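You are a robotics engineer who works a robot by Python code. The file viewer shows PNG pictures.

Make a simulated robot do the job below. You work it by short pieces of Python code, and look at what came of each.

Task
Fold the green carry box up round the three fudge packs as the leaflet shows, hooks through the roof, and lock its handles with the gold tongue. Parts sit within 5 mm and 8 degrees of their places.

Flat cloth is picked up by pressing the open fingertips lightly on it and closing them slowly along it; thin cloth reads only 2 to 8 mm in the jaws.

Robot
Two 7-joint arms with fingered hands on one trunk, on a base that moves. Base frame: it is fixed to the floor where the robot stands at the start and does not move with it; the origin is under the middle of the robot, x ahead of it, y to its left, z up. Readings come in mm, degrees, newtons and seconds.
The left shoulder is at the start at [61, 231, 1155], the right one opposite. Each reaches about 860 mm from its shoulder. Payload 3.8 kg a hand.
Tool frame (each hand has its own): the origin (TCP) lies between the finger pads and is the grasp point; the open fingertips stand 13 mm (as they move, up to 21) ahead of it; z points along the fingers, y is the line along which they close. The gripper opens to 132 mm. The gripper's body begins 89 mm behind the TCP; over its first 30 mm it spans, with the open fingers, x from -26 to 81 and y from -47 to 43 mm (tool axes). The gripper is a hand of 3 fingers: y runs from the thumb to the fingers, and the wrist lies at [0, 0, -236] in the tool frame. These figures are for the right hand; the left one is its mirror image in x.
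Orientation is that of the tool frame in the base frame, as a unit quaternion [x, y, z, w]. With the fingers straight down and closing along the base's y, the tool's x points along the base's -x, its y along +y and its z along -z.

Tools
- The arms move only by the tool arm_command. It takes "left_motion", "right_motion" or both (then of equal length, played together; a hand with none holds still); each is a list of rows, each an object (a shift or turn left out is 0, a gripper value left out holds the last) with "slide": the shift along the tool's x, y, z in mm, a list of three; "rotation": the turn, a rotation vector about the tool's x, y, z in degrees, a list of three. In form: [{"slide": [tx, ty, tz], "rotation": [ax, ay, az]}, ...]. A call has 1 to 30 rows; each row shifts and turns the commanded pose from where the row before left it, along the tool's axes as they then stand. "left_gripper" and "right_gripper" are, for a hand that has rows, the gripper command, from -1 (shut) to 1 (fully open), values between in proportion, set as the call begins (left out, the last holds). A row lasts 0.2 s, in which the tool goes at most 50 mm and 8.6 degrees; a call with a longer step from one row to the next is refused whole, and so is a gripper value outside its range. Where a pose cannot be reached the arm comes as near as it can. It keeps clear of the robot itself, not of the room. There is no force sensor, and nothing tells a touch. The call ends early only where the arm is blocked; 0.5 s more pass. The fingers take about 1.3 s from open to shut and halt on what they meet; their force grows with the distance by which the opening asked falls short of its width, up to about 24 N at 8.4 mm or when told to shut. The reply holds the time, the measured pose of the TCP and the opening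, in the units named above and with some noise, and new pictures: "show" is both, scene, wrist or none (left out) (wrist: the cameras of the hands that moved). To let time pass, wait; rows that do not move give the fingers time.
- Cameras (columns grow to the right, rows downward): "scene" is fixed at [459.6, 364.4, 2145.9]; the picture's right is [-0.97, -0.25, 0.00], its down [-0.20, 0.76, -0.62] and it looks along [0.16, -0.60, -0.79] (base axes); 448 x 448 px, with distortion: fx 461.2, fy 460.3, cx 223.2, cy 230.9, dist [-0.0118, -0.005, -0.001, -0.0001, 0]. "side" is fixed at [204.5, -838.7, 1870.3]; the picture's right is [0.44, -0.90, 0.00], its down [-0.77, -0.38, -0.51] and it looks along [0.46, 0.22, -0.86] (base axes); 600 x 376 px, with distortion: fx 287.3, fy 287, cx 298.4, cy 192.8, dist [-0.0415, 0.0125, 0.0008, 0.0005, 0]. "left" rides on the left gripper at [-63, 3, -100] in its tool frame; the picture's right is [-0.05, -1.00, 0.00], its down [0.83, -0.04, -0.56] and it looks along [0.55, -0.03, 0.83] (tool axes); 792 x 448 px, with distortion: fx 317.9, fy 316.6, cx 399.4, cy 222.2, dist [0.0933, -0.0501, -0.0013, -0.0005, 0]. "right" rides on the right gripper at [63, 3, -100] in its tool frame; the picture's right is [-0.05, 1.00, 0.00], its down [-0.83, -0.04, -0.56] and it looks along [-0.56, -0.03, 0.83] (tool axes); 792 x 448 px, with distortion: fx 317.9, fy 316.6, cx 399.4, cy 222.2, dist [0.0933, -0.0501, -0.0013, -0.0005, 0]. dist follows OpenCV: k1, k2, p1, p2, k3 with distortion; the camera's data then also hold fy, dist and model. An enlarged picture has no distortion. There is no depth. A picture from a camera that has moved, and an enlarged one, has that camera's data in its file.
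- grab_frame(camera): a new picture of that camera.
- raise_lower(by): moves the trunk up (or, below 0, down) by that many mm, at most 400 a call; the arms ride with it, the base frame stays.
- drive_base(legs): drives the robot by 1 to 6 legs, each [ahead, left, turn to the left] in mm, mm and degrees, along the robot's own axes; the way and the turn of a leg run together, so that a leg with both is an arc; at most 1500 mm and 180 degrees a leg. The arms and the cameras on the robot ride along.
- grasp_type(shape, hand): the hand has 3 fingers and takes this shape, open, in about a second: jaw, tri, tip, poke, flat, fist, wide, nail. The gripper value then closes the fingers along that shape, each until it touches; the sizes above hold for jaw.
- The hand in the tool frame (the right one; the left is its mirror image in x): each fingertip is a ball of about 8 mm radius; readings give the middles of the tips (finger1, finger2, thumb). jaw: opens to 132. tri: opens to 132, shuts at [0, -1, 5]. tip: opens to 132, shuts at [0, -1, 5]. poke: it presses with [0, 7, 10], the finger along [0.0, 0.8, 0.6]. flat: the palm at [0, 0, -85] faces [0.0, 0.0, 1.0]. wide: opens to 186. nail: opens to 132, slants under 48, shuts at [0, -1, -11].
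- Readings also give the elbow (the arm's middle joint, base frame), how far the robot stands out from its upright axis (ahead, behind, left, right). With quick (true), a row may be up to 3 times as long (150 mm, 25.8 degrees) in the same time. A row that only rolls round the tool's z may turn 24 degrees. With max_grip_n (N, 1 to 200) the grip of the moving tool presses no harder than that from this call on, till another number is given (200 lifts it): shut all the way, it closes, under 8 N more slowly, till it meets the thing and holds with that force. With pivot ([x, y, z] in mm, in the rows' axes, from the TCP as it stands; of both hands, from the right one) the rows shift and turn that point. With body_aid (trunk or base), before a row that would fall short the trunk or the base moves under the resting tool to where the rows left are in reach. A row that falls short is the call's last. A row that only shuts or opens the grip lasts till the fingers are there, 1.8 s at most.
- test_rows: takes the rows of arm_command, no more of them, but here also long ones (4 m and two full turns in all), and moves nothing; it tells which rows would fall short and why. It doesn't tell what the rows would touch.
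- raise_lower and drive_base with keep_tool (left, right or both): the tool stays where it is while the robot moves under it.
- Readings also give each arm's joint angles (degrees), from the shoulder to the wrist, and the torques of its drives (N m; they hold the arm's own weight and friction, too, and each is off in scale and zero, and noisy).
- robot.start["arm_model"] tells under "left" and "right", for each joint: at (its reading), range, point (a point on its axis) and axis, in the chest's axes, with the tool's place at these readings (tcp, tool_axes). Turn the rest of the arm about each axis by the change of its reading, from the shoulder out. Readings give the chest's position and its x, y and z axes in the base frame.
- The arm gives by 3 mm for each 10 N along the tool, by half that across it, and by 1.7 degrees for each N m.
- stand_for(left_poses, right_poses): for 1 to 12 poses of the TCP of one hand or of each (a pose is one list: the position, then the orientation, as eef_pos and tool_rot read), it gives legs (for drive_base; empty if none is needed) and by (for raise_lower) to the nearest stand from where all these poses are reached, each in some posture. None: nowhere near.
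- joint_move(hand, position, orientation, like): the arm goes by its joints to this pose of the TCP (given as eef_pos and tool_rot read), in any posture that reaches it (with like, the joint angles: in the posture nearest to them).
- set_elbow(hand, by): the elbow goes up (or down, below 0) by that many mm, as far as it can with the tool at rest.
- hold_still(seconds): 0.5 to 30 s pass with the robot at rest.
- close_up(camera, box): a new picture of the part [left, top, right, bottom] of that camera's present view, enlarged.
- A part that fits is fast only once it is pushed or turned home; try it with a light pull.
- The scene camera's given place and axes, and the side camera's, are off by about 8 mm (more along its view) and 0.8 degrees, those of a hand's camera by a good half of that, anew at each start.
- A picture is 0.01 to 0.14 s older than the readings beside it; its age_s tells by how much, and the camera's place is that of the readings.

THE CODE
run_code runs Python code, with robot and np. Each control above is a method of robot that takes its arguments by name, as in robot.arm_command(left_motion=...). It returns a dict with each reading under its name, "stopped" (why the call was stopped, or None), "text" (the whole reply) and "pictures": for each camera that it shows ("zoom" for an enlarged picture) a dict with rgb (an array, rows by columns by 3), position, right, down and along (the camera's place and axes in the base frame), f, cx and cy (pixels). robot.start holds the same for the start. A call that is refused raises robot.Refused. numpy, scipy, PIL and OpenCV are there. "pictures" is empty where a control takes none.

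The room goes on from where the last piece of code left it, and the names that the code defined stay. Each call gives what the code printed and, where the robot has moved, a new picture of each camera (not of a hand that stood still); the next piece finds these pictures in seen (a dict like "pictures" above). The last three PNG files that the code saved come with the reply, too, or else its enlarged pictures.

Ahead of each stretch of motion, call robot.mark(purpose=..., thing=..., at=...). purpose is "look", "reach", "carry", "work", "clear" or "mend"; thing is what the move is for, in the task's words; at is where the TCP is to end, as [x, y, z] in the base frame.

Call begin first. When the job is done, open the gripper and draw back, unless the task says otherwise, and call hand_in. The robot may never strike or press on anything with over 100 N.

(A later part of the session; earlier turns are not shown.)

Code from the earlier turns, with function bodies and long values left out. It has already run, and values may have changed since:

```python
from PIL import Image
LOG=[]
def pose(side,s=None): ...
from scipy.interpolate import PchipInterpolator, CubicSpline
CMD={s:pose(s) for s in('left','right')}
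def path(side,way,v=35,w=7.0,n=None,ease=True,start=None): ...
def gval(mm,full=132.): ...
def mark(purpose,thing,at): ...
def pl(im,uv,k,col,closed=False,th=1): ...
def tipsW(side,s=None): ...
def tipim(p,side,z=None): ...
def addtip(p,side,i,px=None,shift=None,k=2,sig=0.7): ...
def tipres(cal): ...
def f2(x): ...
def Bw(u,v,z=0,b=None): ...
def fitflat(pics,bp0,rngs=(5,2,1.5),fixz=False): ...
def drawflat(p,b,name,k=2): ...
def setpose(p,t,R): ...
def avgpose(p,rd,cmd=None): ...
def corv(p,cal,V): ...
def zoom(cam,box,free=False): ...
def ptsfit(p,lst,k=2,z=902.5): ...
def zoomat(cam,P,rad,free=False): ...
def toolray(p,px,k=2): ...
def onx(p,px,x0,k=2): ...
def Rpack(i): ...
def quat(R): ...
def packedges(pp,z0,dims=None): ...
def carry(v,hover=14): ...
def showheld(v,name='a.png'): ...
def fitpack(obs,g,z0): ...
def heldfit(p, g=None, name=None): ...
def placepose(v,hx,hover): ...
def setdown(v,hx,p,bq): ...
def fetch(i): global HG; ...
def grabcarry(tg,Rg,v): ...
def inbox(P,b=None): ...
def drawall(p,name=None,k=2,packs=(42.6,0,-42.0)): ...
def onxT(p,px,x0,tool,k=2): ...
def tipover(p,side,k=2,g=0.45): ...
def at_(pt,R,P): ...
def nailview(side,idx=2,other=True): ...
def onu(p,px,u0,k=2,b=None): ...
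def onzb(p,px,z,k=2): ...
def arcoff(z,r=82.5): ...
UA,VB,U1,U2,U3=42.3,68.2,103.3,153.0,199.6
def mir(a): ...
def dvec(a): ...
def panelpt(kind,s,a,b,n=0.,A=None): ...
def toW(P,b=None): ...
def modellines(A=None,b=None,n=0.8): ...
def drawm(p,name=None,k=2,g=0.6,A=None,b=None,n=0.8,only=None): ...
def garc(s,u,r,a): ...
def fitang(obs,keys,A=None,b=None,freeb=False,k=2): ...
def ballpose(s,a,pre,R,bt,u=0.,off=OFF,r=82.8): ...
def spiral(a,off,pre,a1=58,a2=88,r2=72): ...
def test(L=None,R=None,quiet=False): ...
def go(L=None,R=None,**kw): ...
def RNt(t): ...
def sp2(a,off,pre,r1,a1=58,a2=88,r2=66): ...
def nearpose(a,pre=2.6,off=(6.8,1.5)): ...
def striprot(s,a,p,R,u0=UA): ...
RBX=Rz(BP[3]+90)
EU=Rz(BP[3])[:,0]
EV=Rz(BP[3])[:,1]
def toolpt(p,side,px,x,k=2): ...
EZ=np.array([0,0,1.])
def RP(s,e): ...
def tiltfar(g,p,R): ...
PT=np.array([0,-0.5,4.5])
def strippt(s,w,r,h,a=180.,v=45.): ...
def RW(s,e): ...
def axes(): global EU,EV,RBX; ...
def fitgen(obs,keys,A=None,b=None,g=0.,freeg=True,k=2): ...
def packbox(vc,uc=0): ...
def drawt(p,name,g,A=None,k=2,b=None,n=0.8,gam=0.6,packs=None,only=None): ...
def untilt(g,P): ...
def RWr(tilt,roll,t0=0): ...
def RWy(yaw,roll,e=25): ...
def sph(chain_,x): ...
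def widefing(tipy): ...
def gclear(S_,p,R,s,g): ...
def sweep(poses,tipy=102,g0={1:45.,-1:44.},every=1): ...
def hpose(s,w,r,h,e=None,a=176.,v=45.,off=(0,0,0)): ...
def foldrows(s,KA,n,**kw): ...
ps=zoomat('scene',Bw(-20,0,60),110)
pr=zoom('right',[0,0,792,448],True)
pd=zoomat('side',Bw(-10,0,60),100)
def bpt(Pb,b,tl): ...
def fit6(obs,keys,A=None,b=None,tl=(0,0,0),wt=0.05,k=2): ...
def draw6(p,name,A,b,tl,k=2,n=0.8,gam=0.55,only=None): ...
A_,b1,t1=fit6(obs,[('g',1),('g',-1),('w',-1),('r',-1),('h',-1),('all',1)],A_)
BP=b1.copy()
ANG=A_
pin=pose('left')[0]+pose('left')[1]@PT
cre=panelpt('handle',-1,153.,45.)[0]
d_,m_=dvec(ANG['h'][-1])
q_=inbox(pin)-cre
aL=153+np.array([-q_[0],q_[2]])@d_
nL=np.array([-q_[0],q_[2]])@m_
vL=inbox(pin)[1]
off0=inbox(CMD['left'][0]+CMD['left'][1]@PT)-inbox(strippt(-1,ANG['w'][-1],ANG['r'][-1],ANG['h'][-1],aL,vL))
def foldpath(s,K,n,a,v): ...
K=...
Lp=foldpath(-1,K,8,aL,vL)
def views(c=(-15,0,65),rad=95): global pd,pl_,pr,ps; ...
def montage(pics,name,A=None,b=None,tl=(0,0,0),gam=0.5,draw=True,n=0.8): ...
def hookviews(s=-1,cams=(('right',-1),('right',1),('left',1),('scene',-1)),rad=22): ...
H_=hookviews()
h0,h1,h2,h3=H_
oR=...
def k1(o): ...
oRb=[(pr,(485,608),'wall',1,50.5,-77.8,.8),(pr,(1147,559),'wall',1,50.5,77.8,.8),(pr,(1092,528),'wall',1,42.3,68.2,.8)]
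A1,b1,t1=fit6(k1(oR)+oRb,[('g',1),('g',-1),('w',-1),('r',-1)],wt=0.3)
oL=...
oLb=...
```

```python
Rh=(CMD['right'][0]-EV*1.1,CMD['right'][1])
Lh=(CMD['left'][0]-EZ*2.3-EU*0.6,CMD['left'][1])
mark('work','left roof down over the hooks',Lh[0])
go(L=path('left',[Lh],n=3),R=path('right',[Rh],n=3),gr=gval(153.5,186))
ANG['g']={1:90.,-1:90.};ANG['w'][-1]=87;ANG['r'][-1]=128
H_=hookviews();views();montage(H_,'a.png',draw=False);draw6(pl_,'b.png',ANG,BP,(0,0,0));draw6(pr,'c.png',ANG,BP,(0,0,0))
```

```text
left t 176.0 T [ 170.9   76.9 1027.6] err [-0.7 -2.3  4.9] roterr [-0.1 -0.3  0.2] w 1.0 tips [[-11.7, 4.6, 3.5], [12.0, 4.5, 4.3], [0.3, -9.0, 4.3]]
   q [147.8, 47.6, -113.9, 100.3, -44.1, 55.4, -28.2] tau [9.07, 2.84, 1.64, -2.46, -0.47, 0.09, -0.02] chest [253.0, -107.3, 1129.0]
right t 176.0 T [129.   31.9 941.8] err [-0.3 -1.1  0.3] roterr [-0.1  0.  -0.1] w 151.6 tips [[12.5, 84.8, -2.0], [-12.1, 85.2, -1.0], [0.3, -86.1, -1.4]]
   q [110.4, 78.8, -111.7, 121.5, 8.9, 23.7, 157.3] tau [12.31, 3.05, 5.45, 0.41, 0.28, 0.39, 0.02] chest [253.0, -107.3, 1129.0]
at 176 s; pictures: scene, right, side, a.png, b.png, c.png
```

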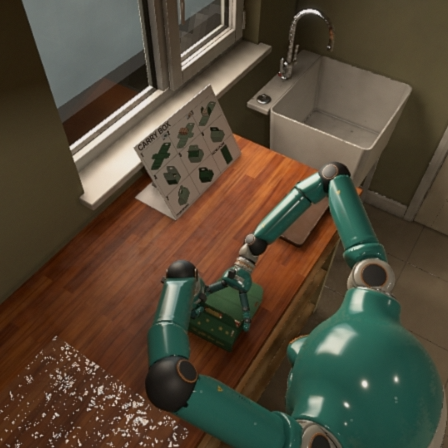

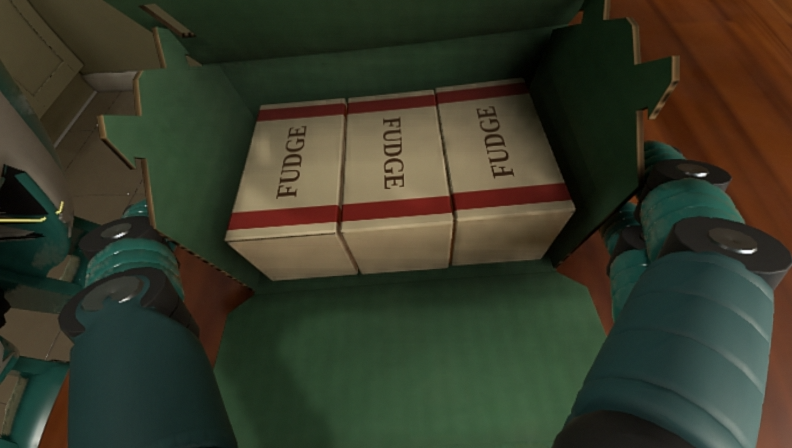

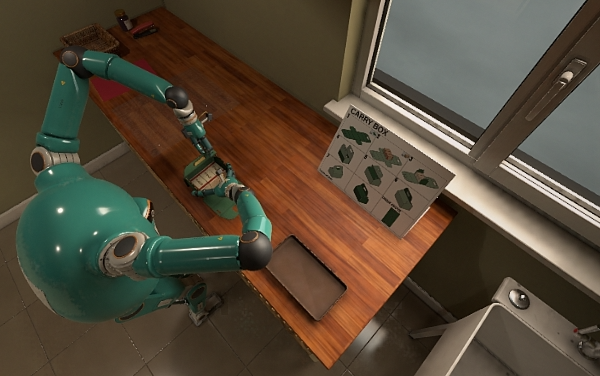

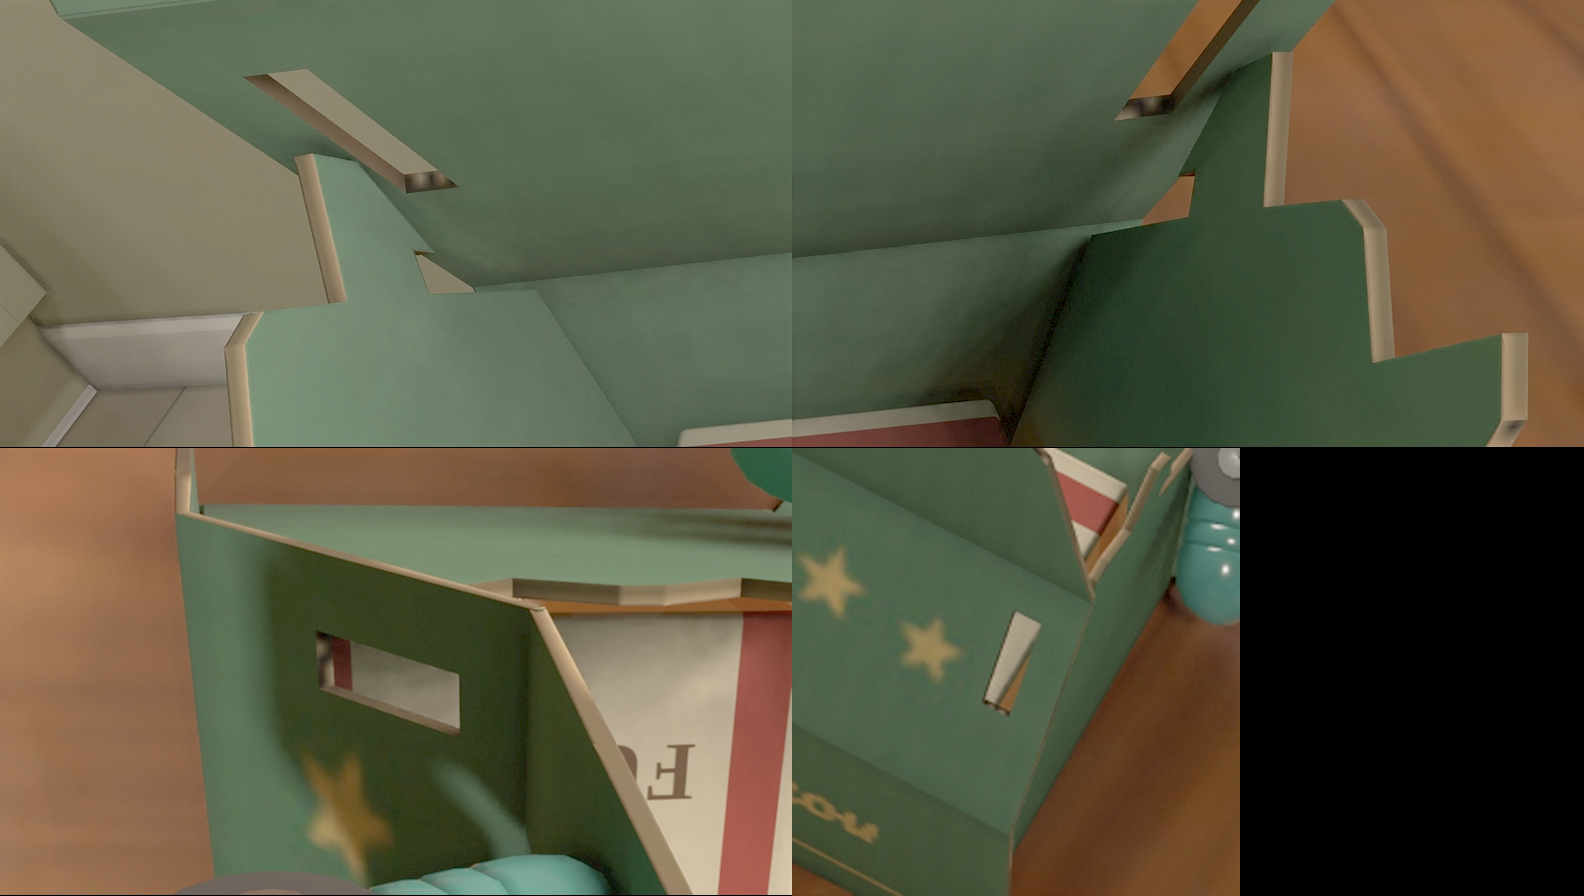

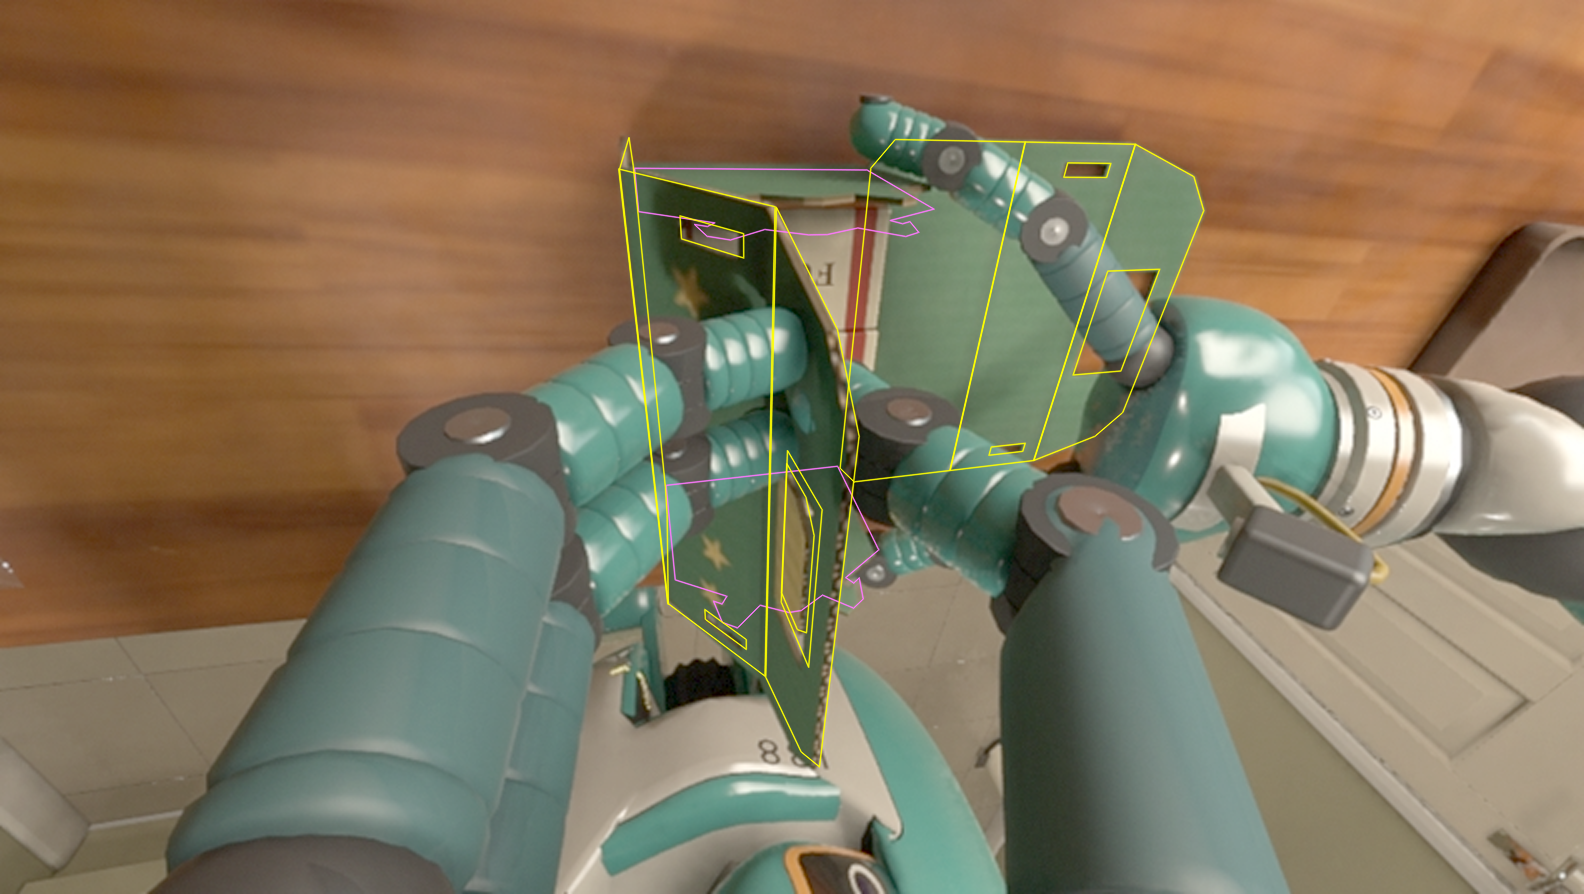

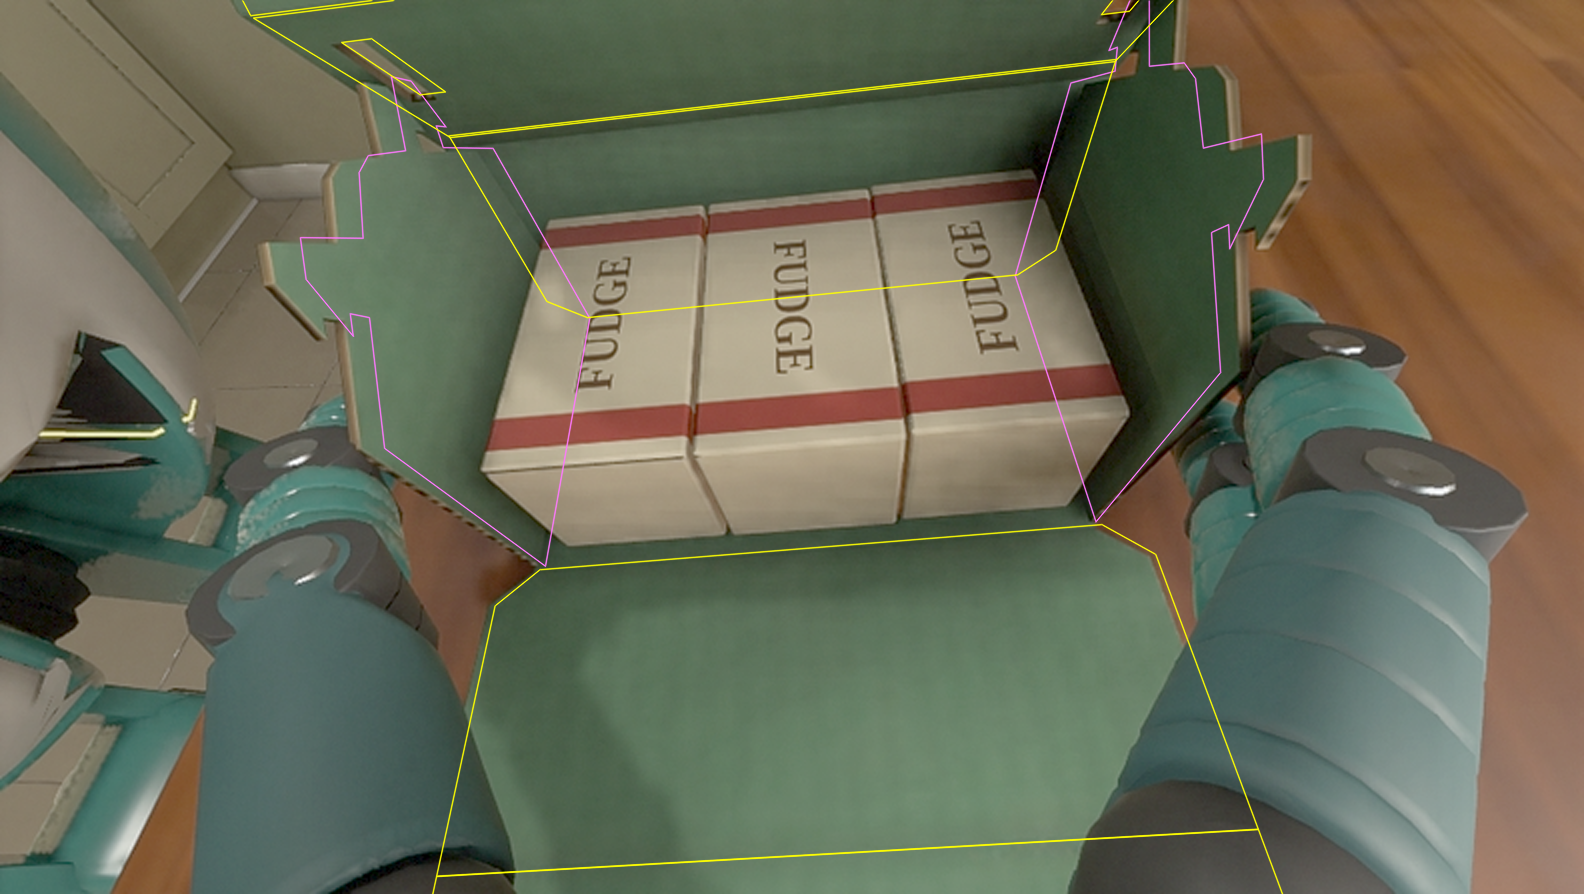

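```python
h0,h1,h2,h3=H_
oR=[(h0,(244,77),'roof',-1,144.3,-70.7,.8),(h0,(306,70),'roof',-1,144.3,-65.4,.8),(h0,(458,187),'roof',-1,124.3,-65.4,.8),(h0,(407,193),'roof',-1,124.3,-70.7,.8),(h0,(61,17),'roof',-1,153,-77.8,.8),(h0,(313,153),'gable',-1,-21.5,153.9,.8),(h0,(357,161),'gable',-1,-26.4,150.5,.8),(h0,(436,252),'gable',-1,-28.3,140.2,.8),
(h0,(347,301),'gable',-1,-11.9,145.6,.8),(h0,(429,293),'gable',-1,-23.2,138.9,.8),(h0,(537,290),'gable',-1,-41.2,127,.8),(h0,(246,346),'gable',-1,2.3,151,.8),
(h1,(323,121),'roof',-1,124.3,65.4,.8),(h1,(380,114),'roof',-1,124.3,70.7,.8),(h1,(480,53),'gable',1,-21.5,153.9,.8),(h1,(438,71),'gable',1,-26.4,150.5,.8),(h1,(386,176),'gable',1,-28.3,140.2,.8),(h1,(472,207),'gable',1,-11.9,145.6,.8),(h1,(397,217),'gable',1,-23.2,138.9,.8),(h1,(299,236),'gable',1,-41.2,127,.8),(h1,(581,363),'gable',1,11.9,145.6,.8),(h1,(710,335),'gable',1,21.5,153.9,.8)]
oRb=[(pr,(495,606),'wall',1,50.5,-77.8,.8),(pr,(1153,556),'wall',1,50.5,77.8,.8),(pr,(1099,526),'wall',1,42.3,68.2,.8)]
A1,b1,t1=fit6(k1(oR)+oRb,[('g',1),('g',-1),('w',-1),('r',-1)],wt=0.3)
oL=[(h2,(316,182),'roof',-1,124.3,70.7,-.8),(h2,(459,226),'roof',-1,144.3,70.7,-.8),(h2,(460,287),'roof',-1,144.3,65.4,-.8),(h2,(319,240),'roof',-1,124.3,65.4,-.8),(h2,(177,66),'wall',-1,103.3,77.8,-.8),(h2,(531,161),'roof',-1,153,77.8,-.8),
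(h2,(621,137),'gable',1,-2.3,151,-.8),(h2,(664,138),'gable',1,2.3,151,-.8),(h2,(741,130),'gable',1,11.9,145.6,-.8),(h2,(514,130),'gable',1,-11.9,145.6,-.8)]
oLb=[(pl_,(1134,143),'roof',1,153,77.8,.8),(pl_,(1203,209),'handle',1,199.6,52,.8),(pl_,(1034,460),'roof',1,153,-77.8,.8)]
A2,b2,t2=fit6(k1(oL)+oLb,[('g',1),('w',-1),('r',-1)],wt=0.3)
def gap(A,s=-1,g=1):
    o=panelpt('roof',s,U1,0.,0,A)[0];d,m=dvec(A['r'][s]);out=[]
    for a,b in((21.5,153.9),(26.4,150.5),(28.3,140.2),(11.9,145.6),(2.3,151)):
        P=panelpt('gable',g,s*a,b,0,A)[0]-o;q=np.array([s*P[0],P[2]]);out.append((round(q@d,1),round(q@m-.8,1)))
    return out
print('hook points (along roof, below its inner face)',gap(A1),gap(A2))
for l in LOG[-6:]: print(l['time_s'],l['right_gripper_width'],l['right_fingertips'],l['left_joint torques'])
```

```text
{('g', 1): 85.9, ('g', -1): 86.9, ('w', -1): 90.2, ('r', -1): 125.6} db [ 0.1 -0.8] 0.2 tilt [-0.24 -0.17 -0.81]
res [0.1 0.1 0.2 0.1 0.3 0.1 0.1 0.2 0.  0.1 0.5 0.  0.8 0.5 0.1 0.3 0.1 0.1 0.2 0.3 0.2 0.1 0.7 0.6 0.4]
{('g', 1): 85.6, ('w', -1): 89.7, ('r', -1): 124.7} db [-0.4 -0.1] 0.19 tilt [-0.26 -0.3  -0.47]
res [0.  0.1 0.1 0.2 0.2 0.1 0.1 0.2 0.2 0.2 0.2 0.1 0.1]
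hook points (along roof, below its inner face) [(np.float64(31.9), np.float64(1.7)), (np.float64(26.3), np.float64(-0.3)), (np.float64(16.8), np.float64(4.2)), (np.float64(30.8), np.float64(14.4)), (np.float64(40.7), np.float64(19.0))] [(np.float64(32.1), np.float64(2.7)), (np.float64(26.5), np.float64(0.5)), (np.float64(17.0), np.float64(4.8)), (np.float64(30.8), np.float64(15.3)), (np.float64(40.6), np.float64(20.1))]
165.0 185.8 [[11.6, 101.5, -11.6], [-11.2, 102.0, -13.0], [0.0, -102.2, -16.2]] [9.77, 7.03, 5.12, 0.21, 0.84, 0.89, -0.1]
165.9 166.9 [[11.5, 90.0, -4.8], [-12.3, 90.0, -4.6], [-0.4, -88.0, -5.8]] [9.88, 8.23, 4.99, 0.14, 0.79, 0.75, 0.01]
167.9 149.7 [[11.8, 79.4, 1.1], [-12.0, 80.4, 0.4], [0.5, -80.0, 0.3]] [10.17, 8.35, 5.61, 0.35, 0.77, 0.85, -0.01]
172.4 144.7 [[11.7, 80.0, 1.1], [-12.0, 80.4, 0.4], [-0.3, -80.5, 0.0]] [9.33, 3.14, 2.51, -2.68, 0.01, -0.49, 0.02]
174.3 144.7 [[11.7, 80.0, 1.1], [-12.0, 80.4, 0.4], [0.5, -80.8, 1.1]] [9.24, 3.36, 2.52, -2.61, -0.34, -0.39, -0.03]
176.0 151.6 [[12.5, 84.8, -2.0], [-12.1, 85.2, -1.0], [0.3, -86.1, -1.4]] [9.07, 2.84, 1.64, -2.46, -0.47, 0.09, -0.02]
at 176 s; pictures: none, as the robot has not moved
```

```python
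Rh=(CMD['right'][0]-EV*0.5,CMD['right'][1])
Lh=(CMD['left'][0]+EZ*2.0-EU*3.2,CMD['left'][1])
mark('mend','both gables: line the hooks up with the left roof slots',Rh[0])
go(L=path('left',[Lh],n=2)+[Lh]*3,R=[Rh]*5,gr=gval(152,186))
ANG['g']={1:90.,-1:90.};ANG['w'][-1]=87;ANG['r'][-1]=126
views();H_=hookviews();montage(H_,'a.png',draw=False);draw6(pl_,'b.png',ANG,BP,(0,0,0));draw6(pr,'c.png',ANG,BP,(0,0,0))
```

```text
left t 178.2 T [ 172.    82.4 1028.3] err [ 0.7 -0.   3.6] roterr [-0.1 -0.2  0.2] w 0.6 tips [[-11.7, 4.6, 3.5], [11.5, 4.7, 4.3], [0.3, -9.0, 4.3]]
   q [147.9, 48.3, -114.0, 100.6, -44.2, 55.7, -28.4] tau [9.78, 3.12, 2.49, -2.81, -0.25, -0.05, -0.01] chest [253.3, -107.4, 1129.0]
right t 178.2 T [129.3  32.6 941.3] err [ 0.5 -0.5 -0.2] roterr [ 0.1  0.1 -0.1] w 146.1 tips [[12.2, 80.6, 1.2], [-12.1, 80.6, 1.6], [0.1, -84.0, -1.3]]
   q [110.3, 78.7, -111.6, 121.4, 9.0, 23.6, 157.3] tau [11.95, 2.02, 5.59, 0.1, 0.28, 0.42, 0.01] chest [253.3, -107.4, 1129.0]
at 178 s; pictures: scene, right, left, side, a.png, b.png, c.png
```

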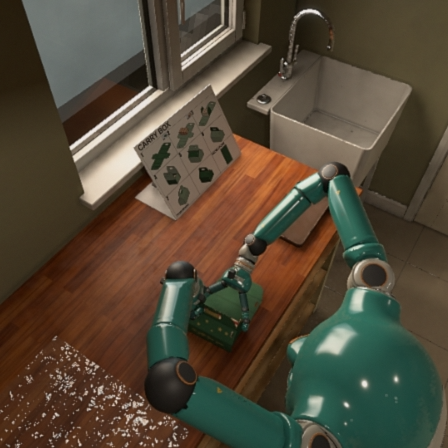

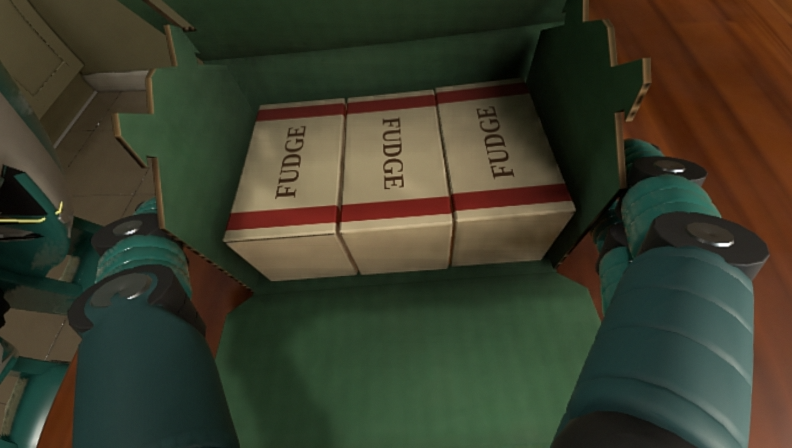

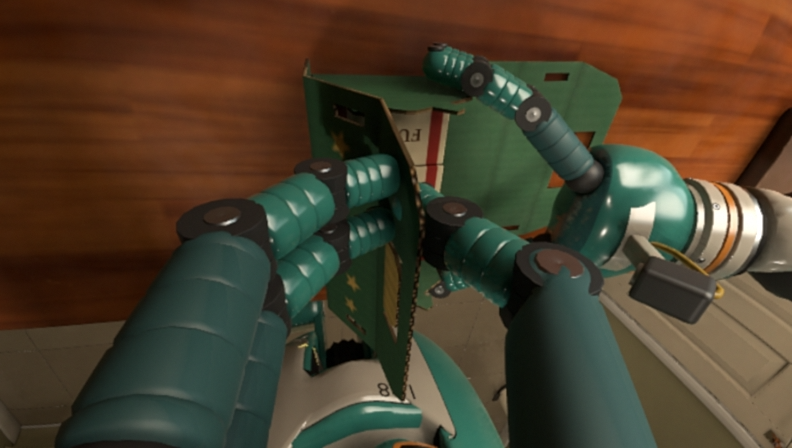

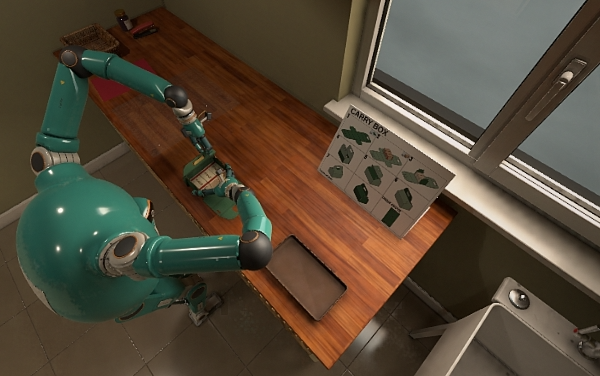

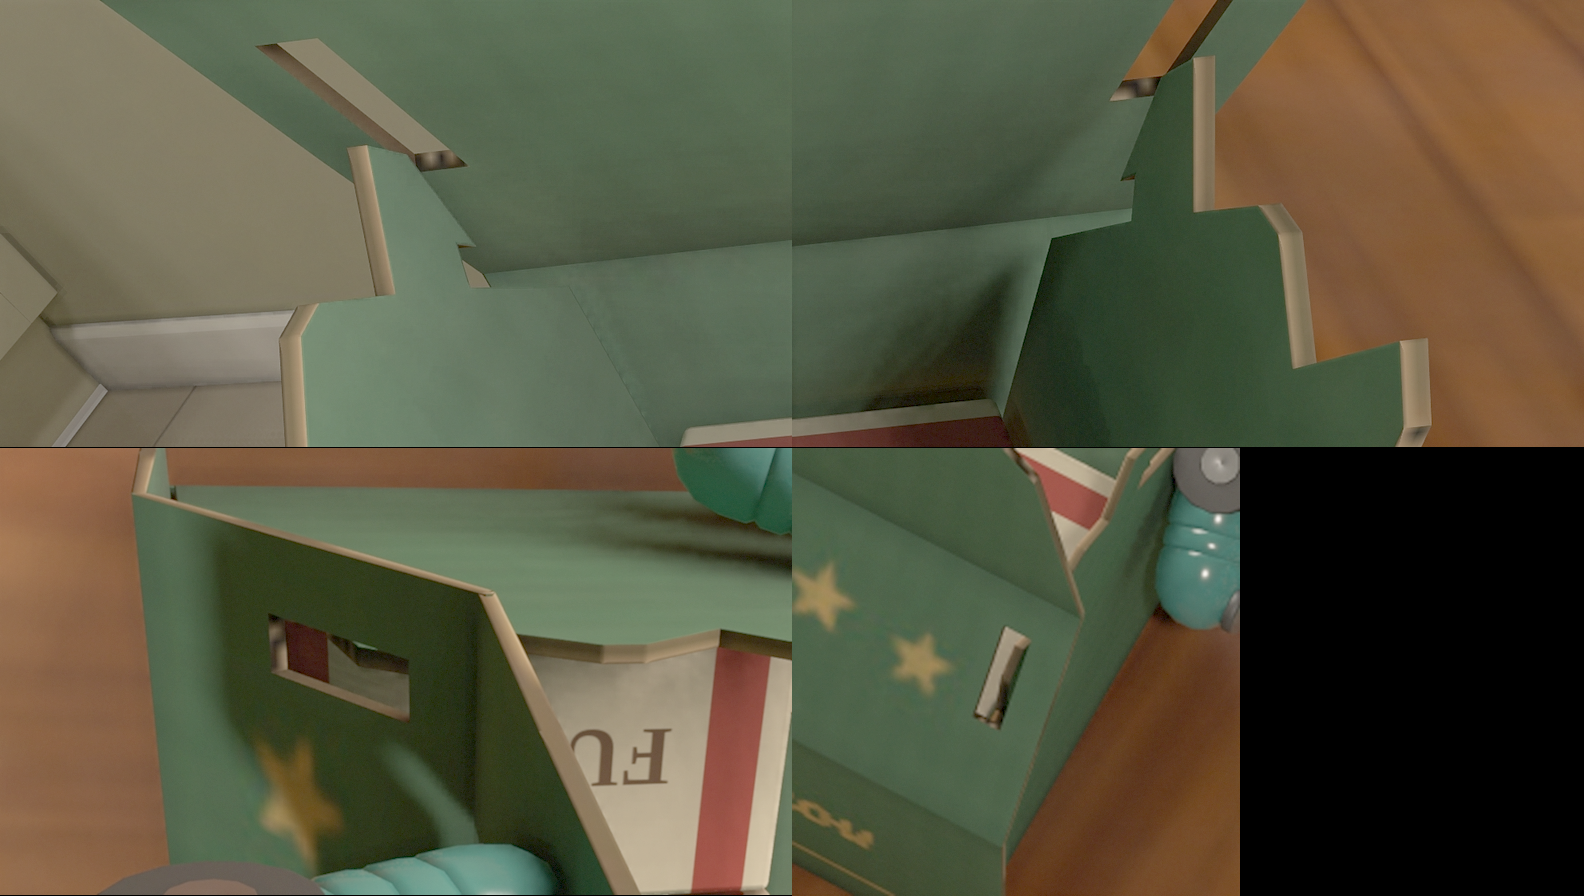

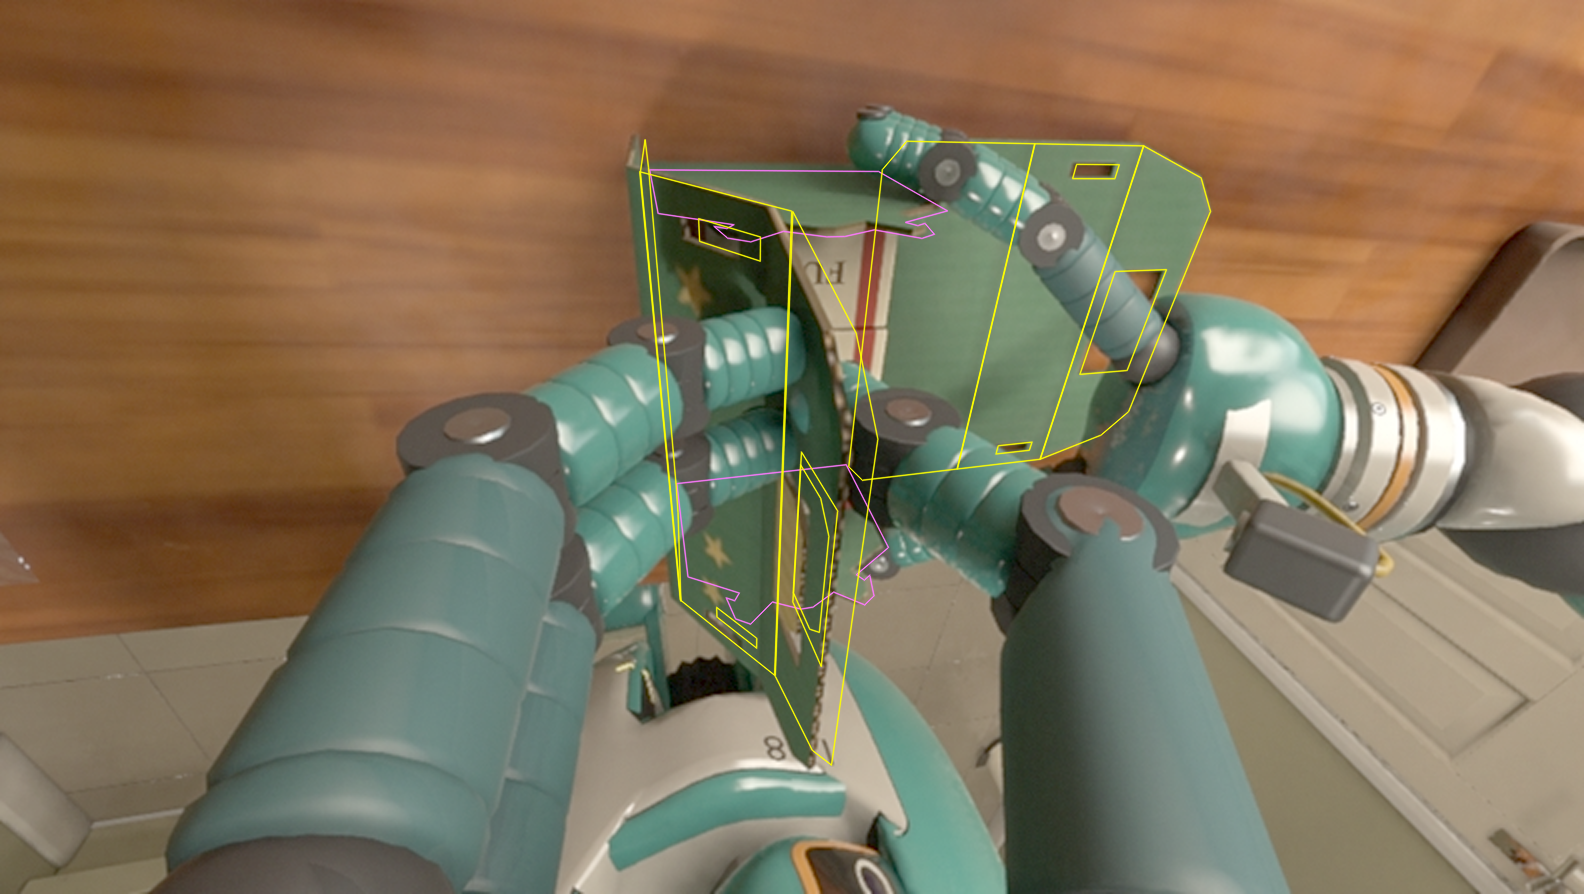

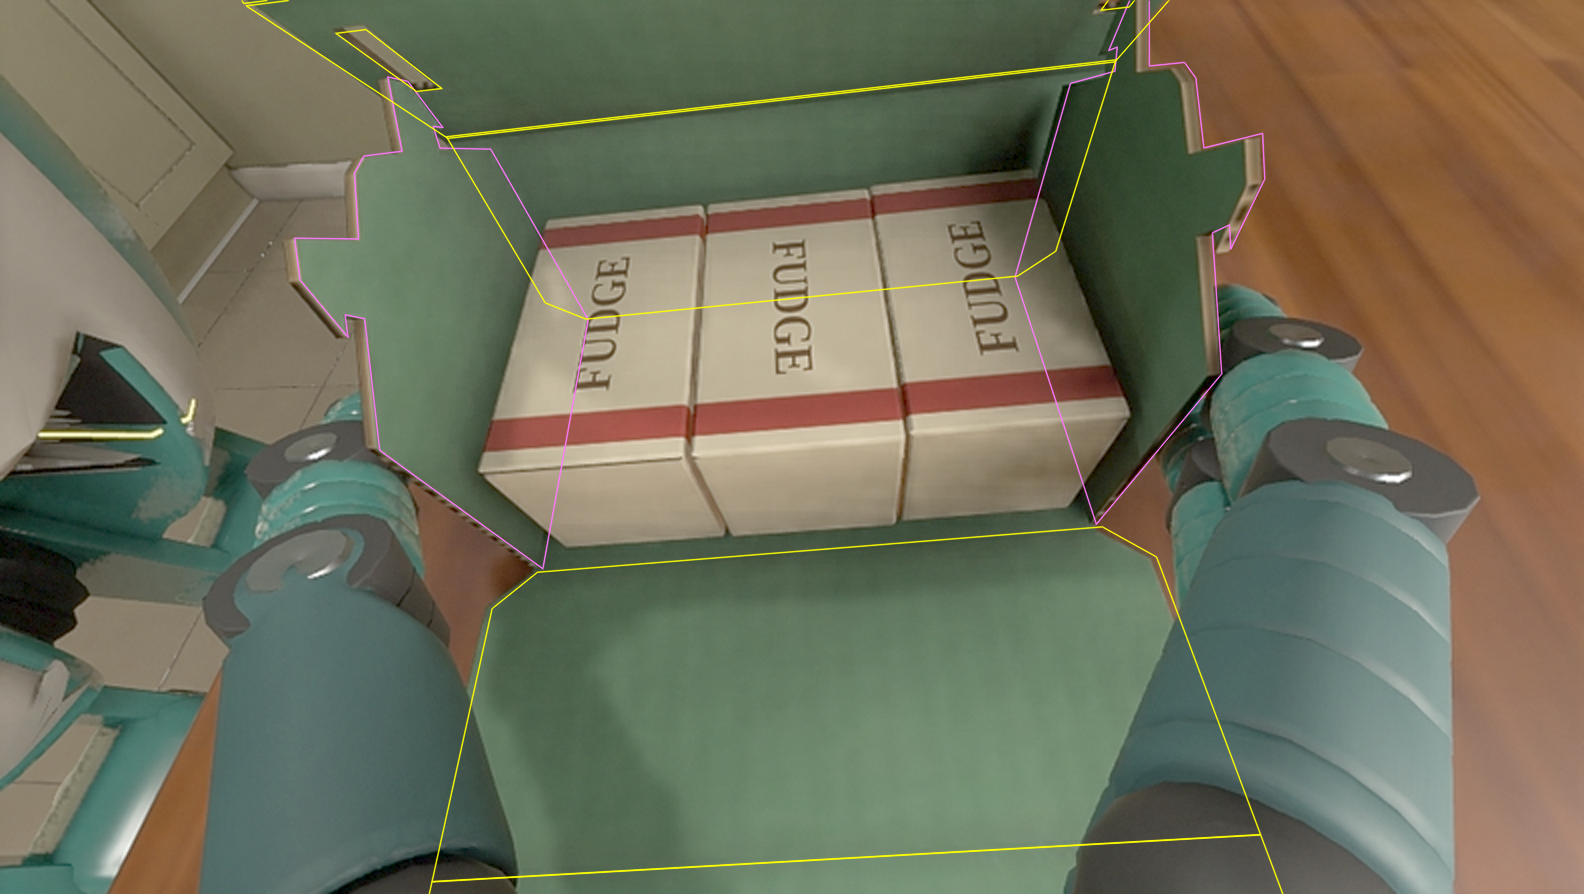

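```python
h0,h1,h2,h3=H_
oR=[(h0,(255,46),'roof',-1,144.3,-70.7,.8),(h0,(317,38),'roof',-1,144.3,-65.4,.8),(h0,(468,166),'roof',-1,124.3,-65.4,.8),(h0,(366,145),'gable',-1,-21.5,153.9,.8),(h0,(407,154),'gable',-1,-26.4,150.5,.8),(h0,(476,246),'gable',-1,-28.3,140.2,.8),
(h0,(394,294),'gable',-1,-11.9,145.6,.8),(h0,(470,288),'gable',-1,-23.2,138.9,.8),(h0,(571,287),'gable',-1,-41.2,127,.8),(h0,(302,335),'gable',-1,2.3,151,.8),
(h1,(318,101),'roof',-1,124.3,65.4,.8),(h1,(401,58),'gable',1,-21.5,153.9,.8),(h1,(370,77),'gable',1,-26.4,150.5,.8),(h1,(328,179),'gable',1,-28.3,140.2,.8),(h1,(402,212),'gable',1,-11.9,145.6,.8),(h1,(339,221),'gable',1,-23.2,138.9,.8),(h1,(259,239),'gable',1,-41.2,127,.8),(h1,(502,368),'gable',1,11.9,145.6,.8),(h1,(607,341),'gable',1,21.5,153.9,.8)]
oRb=[(pr,(493,606),'wall',1,50.5,-77.8,.8),(pr,(1152,556),'wall',1,50.5,77.8,.8),(pr,(1098,526),'wall',1,42.3,68.2,.8)]
A1,b1,t1=fit6(k1(oR)+oRb,[('g',1),('g',-1),('w',-1),('r',-1)],wt=0.3)
oL=[(h2,(268,165),'roof',-1,124.3,70.7,-.8),(h2,(409,211),'roof',-1,144.3,70.7,-.8),(h2,(410,273),'roof',-1,144.3,65.4,-.8),(h2,(271,224),'roof',-1,124.3,65.4,-.8),(h2,(133,46),'wall',-1,103.3,77.8,-.8),(h2,(481,148),'roof',-1,153,77.8,-.8),
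(h2,(601,197),'gable',1,-2.3,151,-.8),(h2,(643,196),'gable',1,2.3,151,-.8),(h2,(721,181),'gable',1,11.9,145.6,-.8),(h2,(353,194),'gable',1,-26.4,150.5,-.8)]
oLb=[(pl_,(1143,144),'roof',1,153,77.8,.8),(pl_,(1210,210),'handle',1,199.6,52,.8),(pl_,(1041,459),'roof',1,153,-77.8,.8)]
A2,b2,t2=fit6(k1(oL)+oLb,[('g',1),('w',-1),('r',-1)],wt=0.3)
def gap(A,s=-1,g=1):
    o=panelpt('roof',s,U1,0.,0,A)[0];d,m=dvec(A['r'][s]);out=[]
    for a,b in((21.5,153.9),(26.4,150.5),(28.3,140.2),(11.9,145.6),(2.3,151)):
        P=panelpt('gable',g,s*a,b,0,A)[0]-o;q=np.array([s*P[0],P[2]]);out.append([q@d,q@m-.8])
    return np.round(out,1).tolist()
print('hook points',gap(A1),gap(A2))
print('hook v',[panelpt('gable',g,-26.4,150.5,0,A1)[0][1].round(1) for g in(1,-1)],panelpt('gable',1,-26.4,150.5,0,A2)[0][1].round(1))
print('crease',panelpt('roof',-1,153,0,0,A1),panelpt('roof',-1,153,0,0,A2),'pinch',inbox(pose('left')[0]+pose('left')[1]@PT),inbox(CMD['left'][0]+CMD['left'][1]@PT))
```

```text
{('g', 1): 90.7, ('g', -1): 90.0, ('w', -1): 88.1, ('r', -1): 123.7} db [-0.6 -0.6] 0.07 tilt [-0.15  0.04 -0.93]
res [0.1 0.1 0.2 0.1 0.1 0.  0.1 0.1 0.2 0.2 0.7 0.1 0.2 0.1 0.2 0.2 0.2 0.1 0.1 0.4 0.4 0.2]
{('g', 1): 90.3, ('w', -1): 87.3, ('r', -1): 123.6} db [-1.1  0.5] 0.12 tilt [-0.36 -0.64 -0.53]
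res [0.1 0.1 0.1 0.2 0.4 0.2 0.1 0.2 0.2 0.4 0.3 0.5 0.6]
hook points [[33.2, 4.5], [27.7, 2.3], [18.1, 6.4], [31.7, 17.1], [41.5, 22.1]] [[33.7, 5.2], [28.2, 3.0], [18.5, 7.1], [32.1, 17.8], [41.9, 22.8]]
hook v [np.float64(67.2), np.float64(-68.2)] 67.7
crease [[-16.76   0.   101.51]] [[-17.65   0.   101.55]] pinch [-19.31  46.98 121.36] [-19.38  46.23 117.75]
at 178 s; pictures: none, as the robot has not moved
```

```python
BP[:2]=BP[:2]+(RBX@[-0.7,0,0])[:2];axes()
aL=173.0;vL=inbox(CMD['left'][0]+CMD['left'][1]@PT)[1]
off0=inbox(CMD['left'][0]+CMD['left'][1]@PT)-inbox(strippt(-1,87.7,123.6,84,aL,vL));print(off0)
K=[(87.7,123.6,84,76,*off0),(86.2,135,85,73,off0[0],0,-3.3),(86,145,86,70,off0[0],0,-3.1),(86,151.5,86,69,off0[0],0,-3.4)]
Lp=foldpath(-1,K,11,aL,vL);print([inbox(p+R@PT).round(1) for p,R in Lp[::2]])
mark('work','left roof down over the hooks',Lp[-1][0])
go(L=Lp)
ANG['w'][-1]=86;ANG['r'][-1]=151;ANG['h'][-1]=86
views();H_=hookviews(cams=(('left',-1),('side',-1),('left',1),('scene',-1)));montage(H_,'a.png',draw=False);draw6(pl_,'b.png',ANG,BP,(0,0,0),n=-.8);draw6(pr,'c.png',ANG,BP,(0,0,0))
```

```text
[ 0.65  0.   -3.69]
[array([-18. ,  46.2, 117.2]), array([-15.1,  46.2, 114.6]), array([-11.6,  46.2, 111.2]), array([ -8.2,  46.2, 107.5]), array([ -5.2,  46.2, 103.2]), array([ -3.6,  46.2, 100.3])]
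left t 180.8 T [ 172.7   67.1 1012.7] err [ 0.3 -0.8  5.7] roterr [ 0.3 -0.2  0.2] w 0.6 tips [[-11.7, 4.6, 3.5], [11.5, 4.7, 4.3], [0.2, -8.5, 3.4]]
   q [144.1, 50.2, -112.8, 103.5, -45.3, 48.0, -28.9] tau [9.13, 2.19, 2.2, -2.03, -0.34, -0.05, -0.03] chest [253.2, -107.5, 1129.0]
at 181 s; pictures: scene, left, side, a.png, b.png, c.png
```

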